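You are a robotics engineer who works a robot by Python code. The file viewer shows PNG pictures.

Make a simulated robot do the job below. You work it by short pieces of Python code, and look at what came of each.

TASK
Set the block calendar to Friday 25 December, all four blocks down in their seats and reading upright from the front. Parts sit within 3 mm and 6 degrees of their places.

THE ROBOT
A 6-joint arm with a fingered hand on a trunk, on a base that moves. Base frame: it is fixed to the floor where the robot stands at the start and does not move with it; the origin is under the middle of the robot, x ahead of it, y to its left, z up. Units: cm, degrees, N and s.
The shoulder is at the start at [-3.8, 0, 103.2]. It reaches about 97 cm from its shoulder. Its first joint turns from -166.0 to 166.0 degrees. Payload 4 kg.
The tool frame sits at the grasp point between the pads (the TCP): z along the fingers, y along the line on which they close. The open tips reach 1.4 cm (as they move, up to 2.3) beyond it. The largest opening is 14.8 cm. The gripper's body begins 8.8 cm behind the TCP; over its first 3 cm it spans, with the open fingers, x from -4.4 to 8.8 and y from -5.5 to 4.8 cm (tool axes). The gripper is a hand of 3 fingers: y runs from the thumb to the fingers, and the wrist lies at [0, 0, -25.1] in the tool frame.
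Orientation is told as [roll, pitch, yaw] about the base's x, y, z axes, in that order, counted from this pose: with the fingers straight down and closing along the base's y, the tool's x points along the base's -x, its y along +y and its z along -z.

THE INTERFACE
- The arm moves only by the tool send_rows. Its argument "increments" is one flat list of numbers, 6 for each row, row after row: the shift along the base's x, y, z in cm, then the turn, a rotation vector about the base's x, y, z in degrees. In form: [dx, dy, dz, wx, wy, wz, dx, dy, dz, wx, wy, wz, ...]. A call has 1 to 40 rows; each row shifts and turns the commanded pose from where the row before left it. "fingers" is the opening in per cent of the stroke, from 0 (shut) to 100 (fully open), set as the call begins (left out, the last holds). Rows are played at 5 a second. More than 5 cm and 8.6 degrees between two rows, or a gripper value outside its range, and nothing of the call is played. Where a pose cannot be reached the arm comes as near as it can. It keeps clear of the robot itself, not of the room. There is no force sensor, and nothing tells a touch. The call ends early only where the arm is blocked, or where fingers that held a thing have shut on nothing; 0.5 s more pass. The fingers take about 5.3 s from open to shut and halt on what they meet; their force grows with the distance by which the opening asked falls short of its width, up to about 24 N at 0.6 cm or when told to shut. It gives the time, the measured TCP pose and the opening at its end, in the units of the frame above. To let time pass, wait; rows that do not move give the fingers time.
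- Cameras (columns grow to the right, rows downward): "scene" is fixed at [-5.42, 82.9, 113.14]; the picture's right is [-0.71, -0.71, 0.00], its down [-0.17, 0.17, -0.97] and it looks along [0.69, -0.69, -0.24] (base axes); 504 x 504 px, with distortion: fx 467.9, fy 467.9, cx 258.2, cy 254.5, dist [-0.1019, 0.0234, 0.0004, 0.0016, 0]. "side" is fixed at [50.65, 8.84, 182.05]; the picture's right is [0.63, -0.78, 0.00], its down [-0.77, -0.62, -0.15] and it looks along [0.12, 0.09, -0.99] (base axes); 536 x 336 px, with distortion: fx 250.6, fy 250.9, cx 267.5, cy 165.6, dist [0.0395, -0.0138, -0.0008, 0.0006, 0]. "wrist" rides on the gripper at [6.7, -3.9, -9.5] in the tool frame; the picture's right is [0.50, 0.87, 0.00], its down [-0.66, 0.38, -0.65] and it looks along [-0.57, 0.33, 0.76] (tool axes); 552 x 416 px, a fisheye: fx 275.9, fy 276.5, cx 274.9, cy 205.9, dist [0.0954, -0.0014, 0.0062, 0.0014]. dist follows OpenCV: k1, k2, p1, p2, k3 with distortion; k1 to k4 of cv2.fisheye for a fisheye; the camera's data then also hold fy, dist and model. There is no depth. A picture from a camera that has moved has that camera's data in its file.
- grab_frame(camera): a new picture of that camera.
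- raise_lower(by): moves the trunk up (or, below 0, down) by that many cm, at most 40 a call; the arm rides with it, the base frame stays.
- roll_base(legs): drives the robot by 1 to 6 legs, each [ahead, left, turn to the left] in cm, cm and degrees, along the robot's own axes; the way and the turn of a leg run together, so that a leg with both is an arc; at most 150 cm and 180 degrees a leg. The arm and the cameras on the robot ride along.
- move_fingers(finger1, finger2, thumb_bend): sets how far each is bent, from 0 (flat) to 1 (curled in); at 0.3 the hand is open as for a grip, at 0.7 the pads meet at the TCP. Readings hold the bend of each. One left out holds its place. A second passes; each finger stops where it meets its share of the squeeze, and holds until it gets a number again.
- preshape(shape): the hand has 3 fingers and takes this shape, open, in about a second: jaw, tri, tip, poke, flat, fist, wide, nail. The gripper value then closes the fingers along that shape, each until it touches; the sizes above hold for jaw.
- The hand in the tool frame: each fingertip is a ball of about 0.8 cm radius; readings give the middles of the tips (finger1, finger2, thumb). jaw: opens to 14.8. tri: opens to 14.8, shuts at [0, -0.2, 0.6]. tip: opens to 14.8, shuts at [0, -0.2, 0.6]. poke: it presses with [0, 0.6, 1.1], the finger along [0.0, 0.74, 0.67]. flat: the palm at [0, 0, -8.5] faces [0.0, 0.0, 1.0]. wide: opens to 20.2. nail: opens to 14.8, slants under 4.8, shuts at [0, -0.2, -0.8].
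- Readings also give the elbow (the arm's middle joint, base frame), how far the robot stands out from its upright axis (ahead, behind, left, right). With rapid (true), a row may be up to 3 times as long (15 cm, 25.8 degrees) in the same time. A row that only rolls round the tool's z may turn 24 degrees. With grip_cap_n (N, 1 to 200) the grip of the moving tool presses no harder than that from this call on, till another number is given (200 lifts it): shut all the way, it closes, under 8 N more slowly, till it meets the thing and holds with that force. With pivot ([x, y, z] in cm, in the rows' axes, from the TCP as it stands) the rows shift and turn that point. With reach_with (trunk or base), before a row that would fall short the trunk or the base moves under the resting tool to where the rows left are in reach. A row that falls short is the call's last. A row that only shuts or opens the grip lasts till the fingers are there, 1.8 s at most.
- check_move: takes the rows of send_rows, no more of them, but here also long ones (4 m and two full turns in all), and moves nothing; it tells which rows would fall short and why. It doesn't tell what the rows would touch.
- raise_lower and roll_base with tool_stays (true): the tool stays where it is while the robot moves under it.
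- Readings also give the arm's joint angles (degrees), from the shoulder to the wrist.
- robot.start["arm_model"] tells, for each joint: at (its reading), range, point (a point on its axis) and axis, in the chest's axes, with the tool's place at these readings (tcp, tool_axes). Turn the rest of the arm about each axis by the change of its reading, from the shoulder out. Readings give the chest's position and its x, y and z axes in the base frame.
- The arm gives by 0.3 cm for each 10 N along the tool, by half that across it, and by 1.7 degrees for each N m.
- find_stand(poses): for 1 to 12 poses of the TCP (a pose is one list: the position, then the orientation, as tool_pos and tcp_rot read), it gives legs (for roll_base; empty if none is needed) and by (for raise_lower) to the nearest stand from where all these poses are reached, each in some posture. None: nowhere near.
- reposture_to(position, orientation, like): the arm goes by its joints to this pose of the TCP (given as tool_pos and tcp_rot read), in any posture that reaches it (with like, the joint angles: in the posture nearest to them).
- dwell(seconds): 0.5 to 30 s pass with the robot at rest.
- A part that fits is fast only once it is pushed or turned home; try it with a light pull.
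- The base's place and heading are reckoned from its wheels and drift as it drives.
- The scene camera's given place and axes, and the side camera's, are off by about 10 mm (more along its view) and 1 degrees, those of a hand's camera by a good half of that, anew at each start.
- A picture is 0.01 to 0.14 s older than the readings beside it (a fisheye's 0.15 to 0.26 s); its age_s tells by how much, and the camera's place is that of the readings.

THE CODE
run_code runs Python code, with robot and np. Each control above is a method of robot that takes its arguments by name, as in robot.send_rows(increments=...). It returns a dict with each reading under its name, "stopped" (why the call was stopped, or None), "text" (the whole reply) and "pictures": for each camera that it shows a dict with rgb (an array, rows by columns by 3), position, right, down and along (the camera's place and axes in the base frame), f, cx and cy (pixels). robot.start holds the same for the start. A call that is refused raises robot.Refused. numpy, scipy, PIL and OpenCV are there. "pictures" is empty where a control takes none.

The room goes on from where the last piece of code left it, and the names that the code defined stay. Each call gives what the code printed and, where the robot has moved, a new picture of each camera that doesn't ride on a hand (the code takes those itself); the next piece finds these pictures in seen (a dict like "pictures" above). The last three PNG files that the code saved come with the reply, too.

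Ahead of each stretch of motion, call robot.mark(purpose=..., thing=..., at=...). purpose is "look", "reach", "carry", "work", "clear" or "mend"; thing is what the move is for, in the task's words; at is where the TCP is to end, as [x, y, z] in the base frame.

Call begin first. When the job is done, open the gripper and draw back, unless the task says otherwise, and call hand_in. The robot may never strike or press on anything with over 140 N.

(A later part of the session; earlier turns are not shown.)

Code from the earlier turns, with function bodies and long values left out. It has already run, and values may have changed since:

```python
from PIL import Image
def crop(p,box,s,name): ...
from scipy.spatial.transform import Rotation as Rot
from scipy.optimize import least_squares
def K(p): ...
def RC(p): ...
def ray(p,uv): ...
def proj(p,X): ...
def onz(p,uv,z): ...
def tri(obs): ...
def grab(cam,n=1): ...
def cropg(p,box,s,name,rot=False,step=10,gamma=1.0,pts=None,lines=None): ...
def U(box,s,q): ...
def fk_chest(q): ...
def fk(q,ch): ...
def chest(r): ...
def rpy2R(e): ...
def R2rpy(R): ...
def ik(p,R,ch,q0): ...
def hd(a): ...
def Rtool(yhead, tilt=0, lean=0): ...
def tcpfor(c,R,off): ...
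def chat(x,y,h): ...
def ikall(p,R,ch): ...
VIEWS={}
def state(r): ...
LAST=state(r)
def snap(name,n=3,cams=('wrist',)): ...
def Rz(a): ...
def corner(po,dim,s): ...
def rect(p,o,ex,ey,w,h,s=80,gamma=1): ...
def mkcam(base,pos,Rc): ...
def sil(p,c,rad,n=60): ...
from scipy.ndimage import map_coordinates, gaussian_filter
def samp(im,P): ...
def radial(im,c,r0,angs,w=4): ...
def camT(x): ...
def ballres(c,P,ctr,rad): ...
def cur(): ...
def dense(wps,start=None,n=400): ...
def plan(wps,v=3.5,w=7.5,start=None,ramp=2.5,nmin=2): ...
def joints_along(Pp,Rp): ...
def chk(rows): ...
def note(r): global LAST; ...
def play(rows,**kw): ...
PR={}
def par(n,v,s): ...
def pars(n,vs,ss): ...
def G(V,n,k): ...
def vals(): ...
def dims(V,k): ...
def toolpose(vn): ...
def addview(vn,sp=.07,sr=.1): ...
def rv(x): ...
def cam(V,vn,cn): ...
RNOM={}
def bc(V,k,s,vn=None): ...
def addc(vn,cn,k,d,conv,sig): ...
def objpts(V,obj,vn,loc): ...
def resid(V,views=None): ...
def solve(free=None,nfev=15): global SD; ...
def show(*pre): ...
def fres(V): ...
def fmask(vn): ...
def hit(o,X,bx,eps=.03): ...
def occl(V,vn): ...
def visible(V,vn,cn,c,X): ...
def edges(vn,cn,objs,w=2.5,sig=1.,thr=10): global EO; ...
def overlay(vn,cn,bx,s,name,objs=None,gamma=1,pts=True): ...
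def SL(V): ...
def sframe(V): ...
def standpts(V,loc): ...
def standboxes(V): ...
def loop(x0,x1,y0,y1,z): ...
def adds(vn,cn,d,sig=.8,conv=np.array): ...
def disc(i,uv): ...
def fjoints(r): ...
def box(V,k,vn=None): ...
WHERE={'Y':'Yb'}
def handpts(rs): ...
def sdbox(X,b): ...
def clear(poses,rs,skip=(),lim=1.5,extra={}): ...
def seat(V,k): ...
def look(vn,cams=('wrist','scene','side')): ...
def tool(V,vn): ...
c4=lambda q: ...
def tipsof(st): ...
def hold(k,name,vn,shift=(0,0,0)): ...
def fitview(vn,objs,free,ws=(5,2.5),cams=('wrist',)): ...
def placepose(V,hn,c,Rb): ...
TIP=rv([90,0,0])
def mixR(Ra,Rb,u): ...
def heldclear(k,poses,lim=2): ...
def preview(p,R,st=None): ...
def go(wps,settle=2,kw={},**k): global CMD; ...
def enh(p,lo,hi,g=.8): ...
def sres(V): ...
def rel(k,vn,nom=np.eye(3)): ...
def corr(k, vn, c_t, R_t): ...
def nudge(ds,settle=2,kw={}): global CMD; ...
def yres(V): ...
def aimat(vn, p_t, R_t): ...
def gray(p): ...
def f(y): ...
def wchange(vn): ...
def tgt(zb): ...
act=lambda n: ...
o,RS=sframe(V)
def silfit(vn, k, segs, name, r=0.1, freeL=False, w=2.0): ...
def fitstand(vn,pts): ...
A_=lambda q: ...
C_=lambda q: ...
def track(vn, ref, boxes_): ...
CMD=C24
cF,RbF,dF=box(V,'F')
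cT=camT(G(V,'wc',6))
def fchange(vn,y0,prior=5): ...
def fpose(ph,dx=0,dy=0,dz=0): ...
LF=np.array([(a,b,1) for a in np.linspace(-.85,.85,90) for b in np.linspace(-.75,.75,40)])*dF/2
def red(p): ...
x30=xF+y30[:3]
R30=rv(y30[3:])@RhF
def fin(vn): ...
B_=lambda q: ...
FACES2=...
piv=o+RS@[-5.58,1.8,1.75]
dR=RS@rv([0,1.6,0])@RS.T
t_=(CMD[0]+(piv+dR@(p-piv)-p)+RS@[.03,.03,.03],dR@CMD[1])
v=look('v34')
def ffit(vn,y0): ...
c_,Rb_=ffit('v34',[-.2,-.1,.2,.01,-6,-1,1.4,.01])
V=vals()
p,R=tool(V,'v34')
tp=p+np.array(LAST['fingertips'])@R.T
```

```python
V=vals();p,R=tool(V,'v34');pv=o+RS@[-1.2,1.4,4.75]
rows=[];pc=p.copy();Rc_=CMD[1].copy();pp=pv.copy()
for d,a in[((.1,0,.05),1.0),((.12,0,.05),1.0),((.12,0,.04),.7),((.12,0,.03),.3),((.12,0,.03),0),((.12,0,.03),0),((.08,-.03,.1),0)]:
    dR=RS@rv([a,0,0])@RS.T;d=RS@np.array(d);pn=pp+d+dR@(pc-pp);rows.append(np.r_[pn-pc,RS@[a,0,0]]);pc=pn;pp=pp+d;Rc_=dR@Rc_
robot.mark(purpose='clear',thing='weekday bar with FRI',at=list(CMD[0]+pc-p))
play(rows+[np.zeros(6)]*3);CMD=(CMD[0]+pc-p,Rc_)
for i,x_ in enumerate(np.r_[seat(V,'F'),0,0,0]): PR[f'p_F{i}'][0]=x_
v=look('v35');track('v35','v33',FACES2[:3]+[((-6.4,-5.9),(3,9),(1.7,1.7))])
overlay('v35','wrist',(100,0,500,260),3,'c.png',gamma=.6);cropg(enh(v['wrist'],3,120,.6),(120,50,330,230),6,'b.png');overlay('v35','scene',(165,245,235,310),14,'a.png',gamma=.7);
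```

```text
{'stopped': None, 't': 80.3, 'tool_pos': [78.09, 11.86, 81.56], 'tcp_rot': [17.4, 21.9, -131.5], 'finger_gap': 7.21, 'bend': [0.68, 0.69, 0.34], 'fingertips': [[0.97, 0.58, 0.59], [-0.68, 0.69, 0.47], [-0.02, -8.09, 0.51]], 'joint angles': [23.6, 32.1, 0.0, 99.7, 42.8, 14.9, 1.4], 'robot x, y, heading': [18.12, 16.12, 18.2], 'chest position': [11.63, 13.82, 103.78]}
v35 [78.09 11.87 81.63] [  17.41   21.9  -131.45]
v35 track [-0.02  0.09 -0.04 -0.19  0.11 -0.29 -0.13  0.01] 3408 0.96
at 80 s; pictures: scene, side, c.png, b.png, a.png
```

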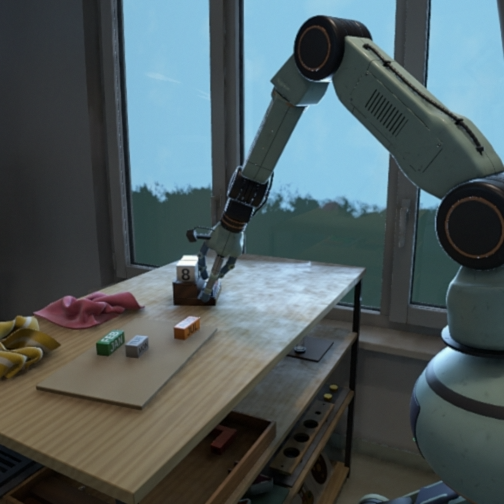

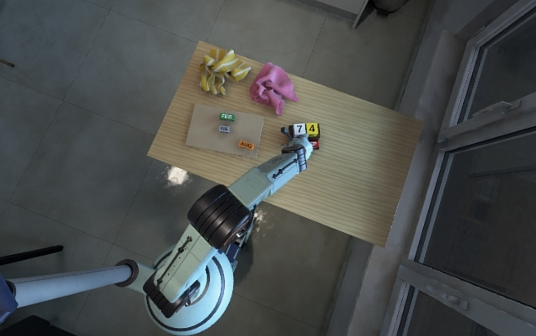

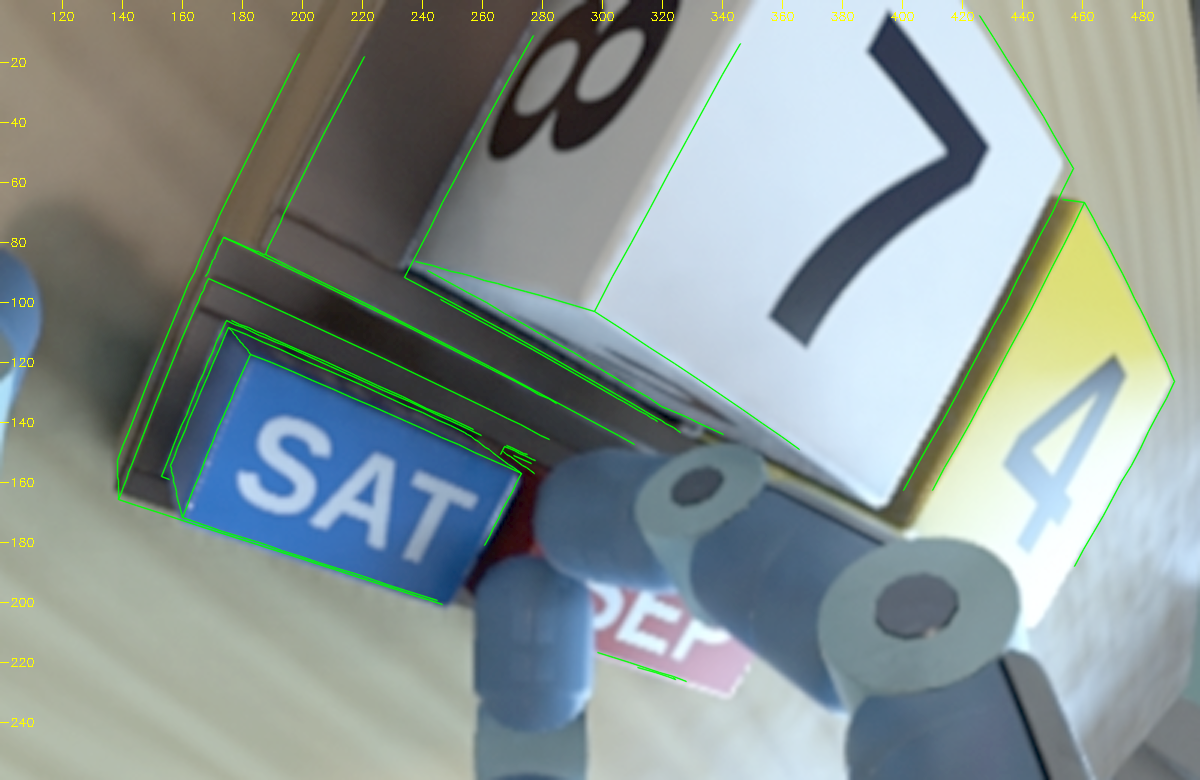

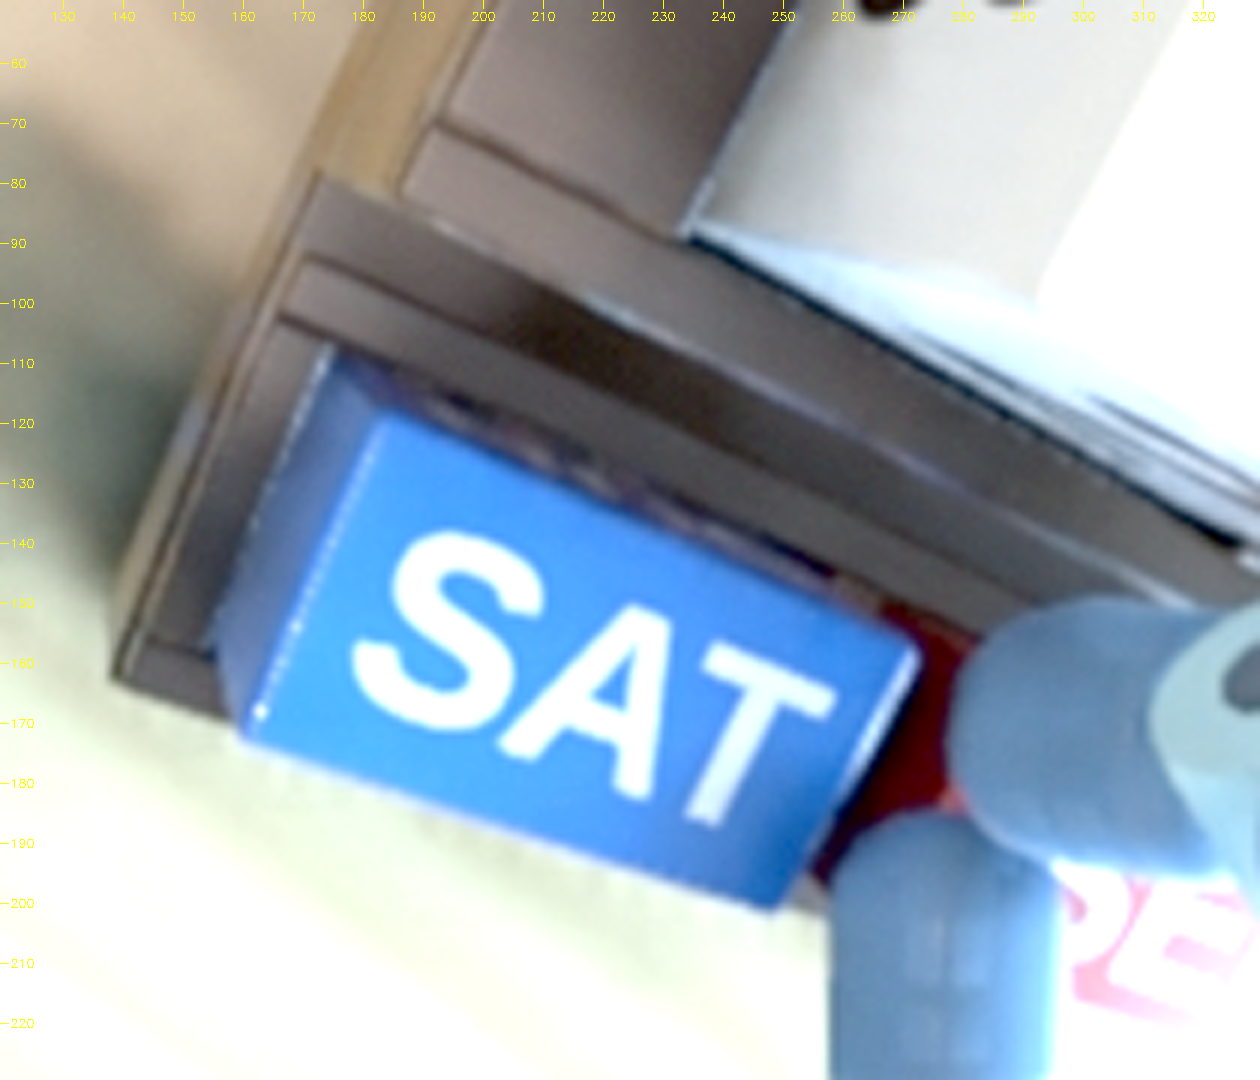

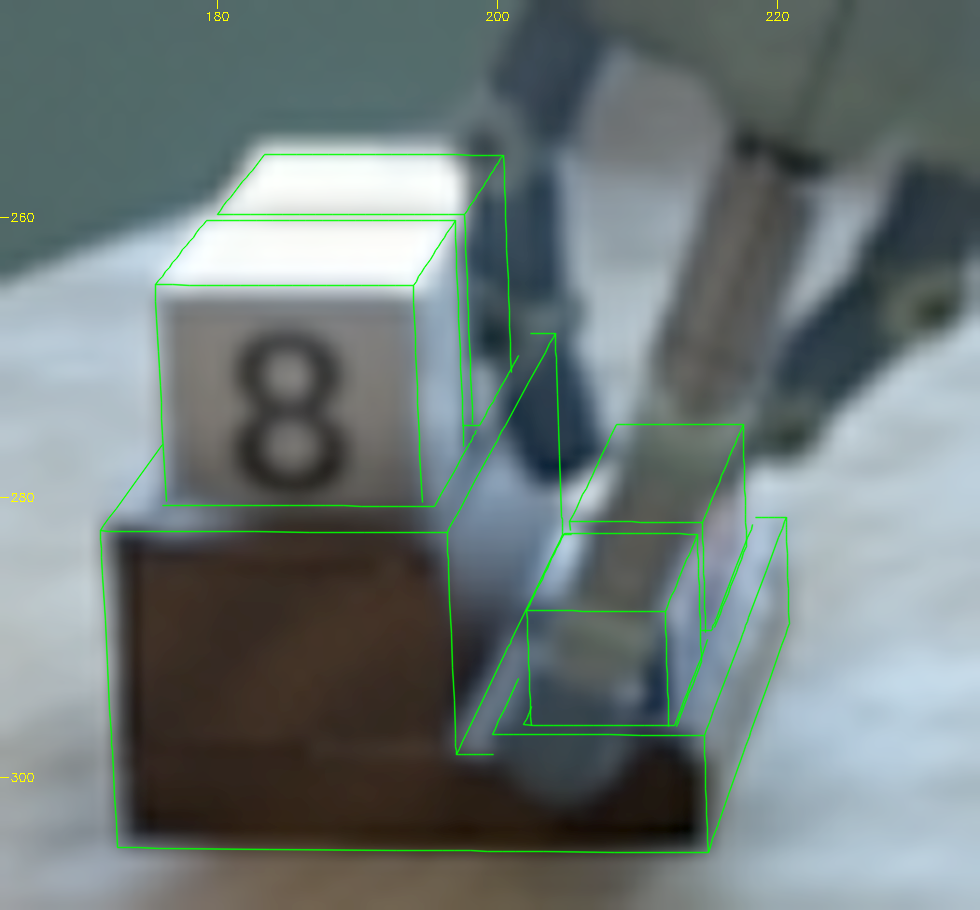

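```python
o1=CMD[0]+RS@[-.1,-1.6,2.2];Rend=Rtool(V['S2'],-55,-5);pend=o+RS@[-1,-11,14]
Pd,Rd=dense([(o1,CMD[1])],CMD,30);c1=clear(list(zip(Pd,Rd.as_matrix())),[1.1,1,8.1]);print(c1)
rows,Pp,Rp=plan([(pend,Rend)],start=(o1,CMD[1]),v=2.5,w=5);Q=joints_along(Pp,Rp);print(np.c_[Pp,Q])
cs=[clear([(Pp[i],Rp[i])],[min(8.2,1.1+.45*(i+1.5))]*2+[8.2]) for i in range(len(Pp))];print(cs,clear([(pend,Rend)],[8.2]*3,lim=6))
if all(x_[0]>.3 for c in cs for x_ in c.values()) and np.abs(np.diff(Q[:,:7],axis=0)).max()<25:
    robot.mark(purpose='clear',thing='block calendar',at=list(pend))
    go([(o1,CMD[1])],v=1.6,settle=0)
    go([(pend,Rend)],v=2.5,w=5,settle=3,kw=dict(fingers=100,grip_cap_n=200))
    v=look('v36');cropg(v['wrist'],(0,0,552,416),2,'c.png',gamma=.7);overlay('v36','scene',(165,245,235,310),14,'a.png',gamma=.7);overlay('v36','side',(180,100,330,165),8,'b.png')
```

```text
{'Y:f1.1': (0.24, 0), 'W:f1.1': (0.07, 0), 'D:f1.2t': (0.59, 0), 'D:f2.2t': (-0.12, 0), 'F:f1.2t': (0.67, 0), 'F:f2.2t': (0.14, 0), 'stand:f1.2': (0.24, 0)}
[[ 76.98  10.95  83.7   24.93  28.91   0.   101.92  41.9   16.05   1.56   0.  ]
 [ 76.6   10.58  83.99  26.09  28.32   0.   103.09  49.73  16.77  -6.55   0.  ]
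 [ 75.76   9.77  84.65  28.78  27.19   0.   105.51  64.08  19.51 -21.66   0.  ]
 [ 74.59   8.64  85.56  32.63  26.07   0.   108.35  76.67  24.99 -35.57   0.  ]
 [ 73.42   7.51  86.47  36.57  25.49   0.   110.61  83.51  31.45 -43.99   0.  ]
 [ 72.26   6.38  87.38  40.53  25.43   0.   112.3   87.09  38.33 -49.37   0.  ]
 [ 71.09   5.25  88.29  44.44  25.86   0.   113.44  88.79  45.35 -53.05   0.  ]
 [ 69.92   4.12  89.2   48.23  26.74   0.   114.07  89.37  52.36 -55.72   0.  ]
 [ 69.18   3.4   89.78  50.56  27.52   0.   114.21  89.35  56.79 -57.09   0.  ]
 [ 68.9    3.13  90.    51.41  27.86   0.   114.22  89.28  58.44 -57.54   0.  ]]
[{}, {}, {}, {}, {}, {}, {}, {}, {}, {}] {}
{'stopped': None, 't': 81.4, 'tool_pos': [77.04, 10.82, 83.74], 'tcp_rot': [17.4, 21.9, -131.4], 'finger_gap': 7.21, 'bend': [0.68, 0.67, 0.34], 'fingertips': [[0.97, 0.58, 0.59], [-1.04, 0.51, 0.58], [-0.02, -8.09, 0.51]], 'joint angles': [25.0, 28.7, 0.0, 102.0, 42.1, 16.4, 1.2], 'robot x, y, heading': [18.12, 16.12, 18.2], 'chest position': [11.65, 13.81, 103.78]}
aim [76.98 10.95 83.7 ] [  17.63   21.92 -131.53]
{'stopped': None, 't': 83.9, 'tool_pos': [68.86, 3.11, 90.05], 'tcp_rot': [8.7, 54.9, -130.9], 'finger_gap': 14.74, 'bend': [0.3, 0.3, 0.3], 'fingertips': [[7.09, 4.13, 0.63], [-7.11, 4.02, 0.63], [0.03, -8.33, 0.63]], 'joint angles': [51.6, 27.7, 0.0, 114.5, 89.4, 58.8, -57.8], 'robot x, y, heading': [18.12, 16.12, 18.2], 'chest position': [11.65, 13.81, 103.78]}
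aim [68.9   3.13 90.  ] [   8.67   54.69 -130.76]
v36 [68.9   3.05 90.06] [   8.69   54.9  -130.86]
at 84 s; pictures: scene, side, c.png, a.png, b.png
```

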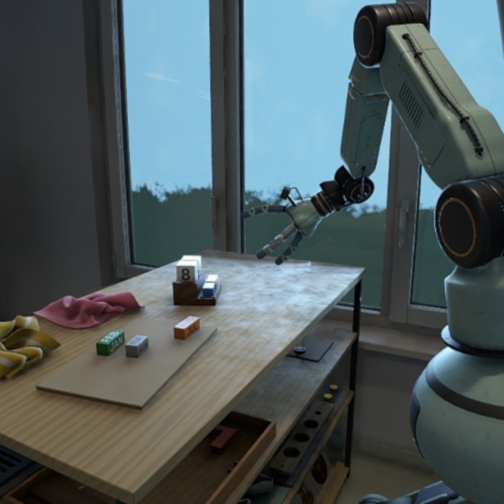

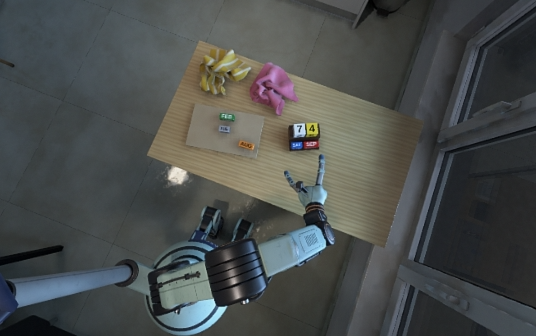

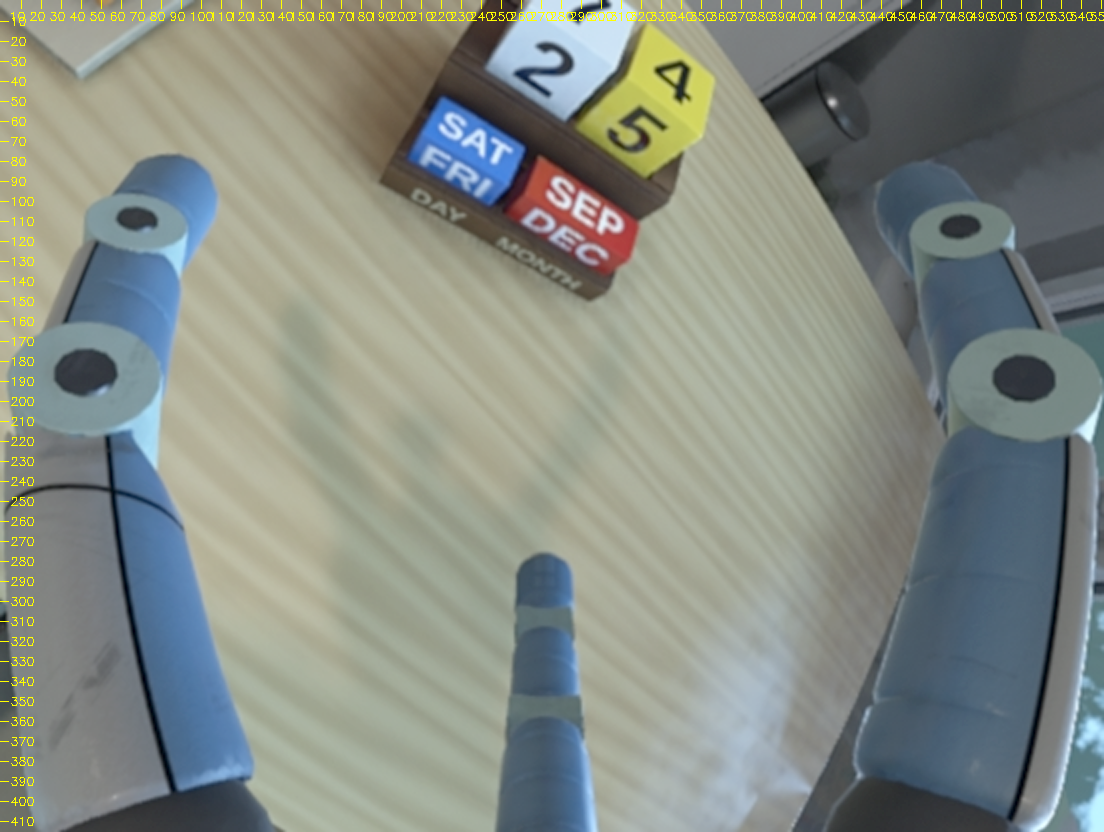

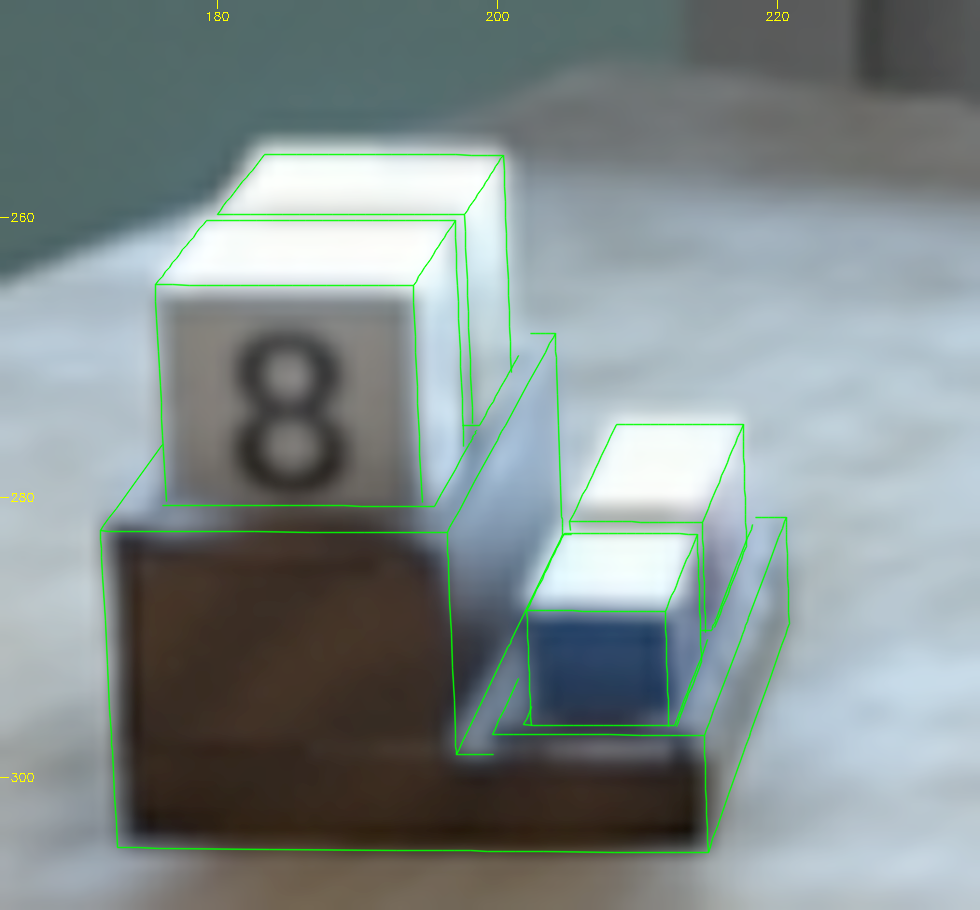

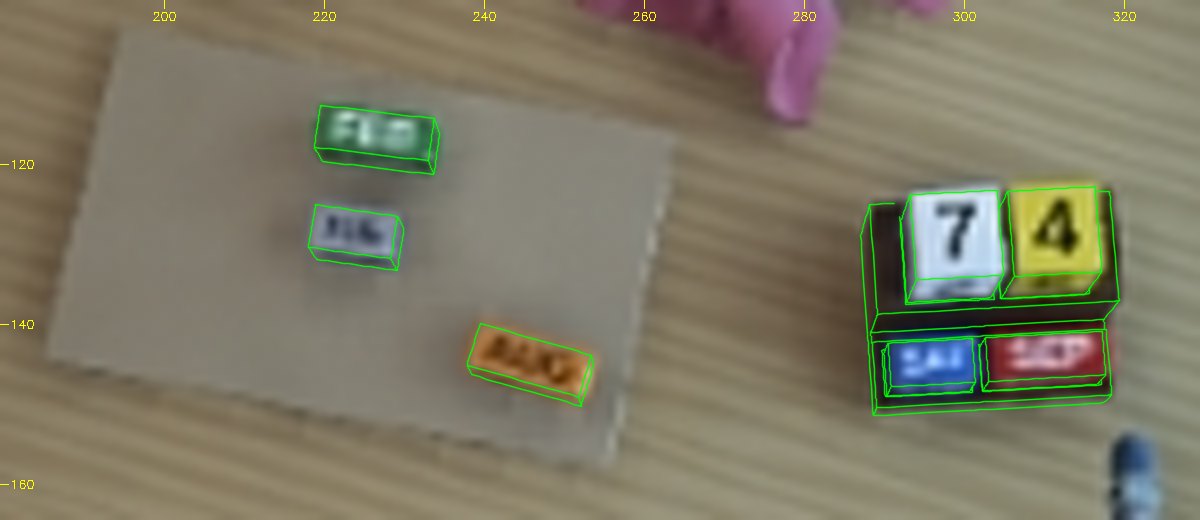

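```python
v['wrist']['rgb']=grab('wrist',8)['rgb'];v['scene']['rgb']=grab('scene',8)['rgb']
fitview('v36',['Y','W','D','F','S'],['n_v36'],(3,2));show('n_v36')
overlay('v36','wrist',(180,0,370,160),6,'c.png',gamma=.6,pts=False);cropg(v['wrist'],(180,0,370,160),6,'b.png',gamma=.6)
Image.fromarray(np.hstack([cropg(VIEWS[n]['scene'],(195,265,228,305),16,None,gamma=1.3) for n in('v27','v36')])).save('a.png')
edges('v35','wrist',['F','D'],2)
solve(lambda n:n[:-1] in('p_F','p_D'))
for k,nm in(('W',np.eye(3)),('Y',TIP),('F',np.eye(3)),('D',TIP)): rel(k,'v36',nm)
```

```text
rms 0.51 3486
rms 0.501 3484
n_v36 [-0.01  0.13  0.03  0.04  0.07  0.04] +- [0.03 0.03 0.04 0.09 0.09 0.09]
rms 0.49 3557
W from seat [0.02 0.09 0.02] turn [-0.    0.01 -0.1 ]
Y from seat [-0.01 -0.01 -0.  ] turn [ 0.01 -0.02 -0.18]
F from seat [-0.04 -0.03  0.11] turn [ 0.35  1.14 -0.6 ]
D from seat [ 0.12 -0.01 -0.11] turn [ 1.27 -0.59 -0.92]
at 84 s; pictures: c.png, b.png, a.png
```

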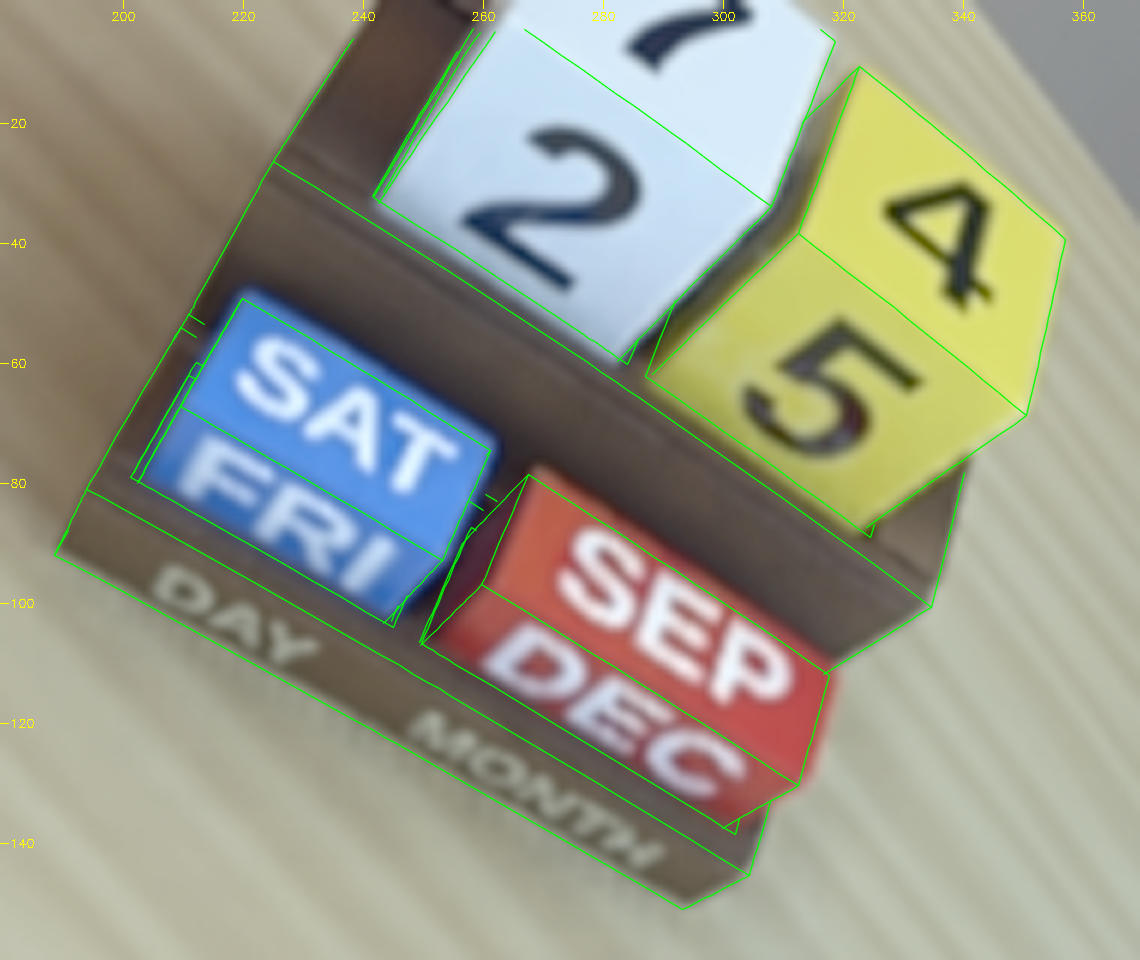

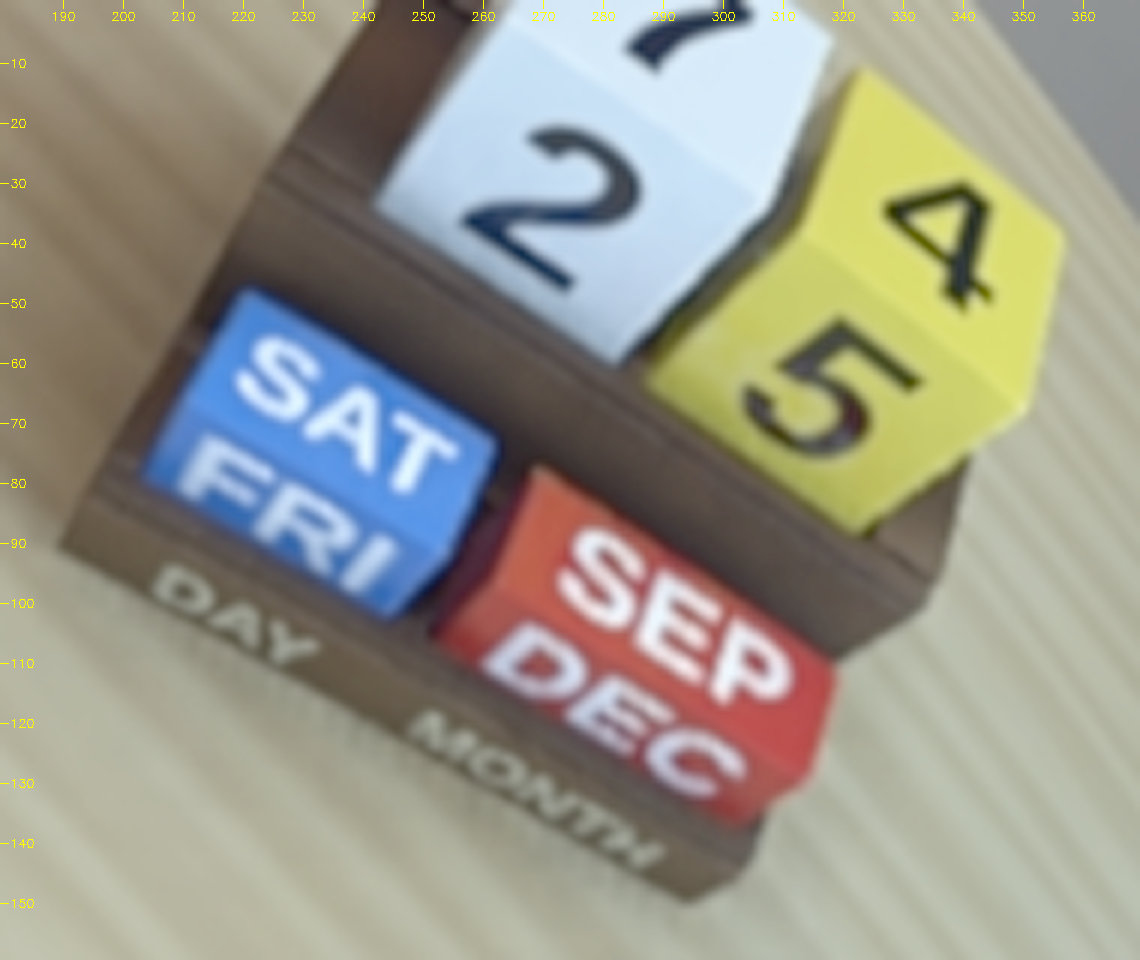

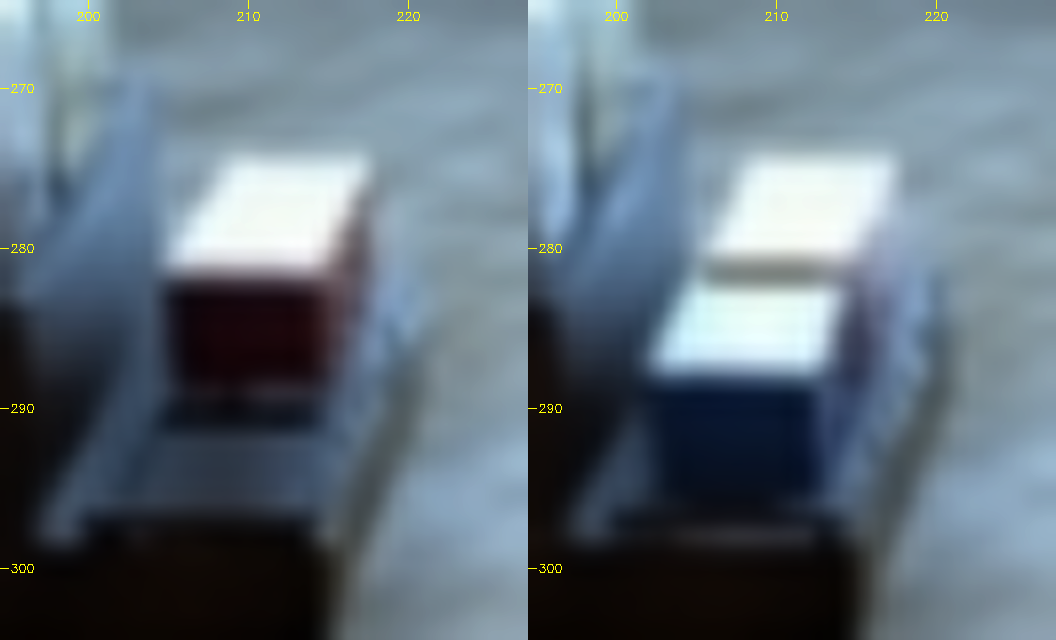

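Request:
hand_in()

```text
Handed in.
```

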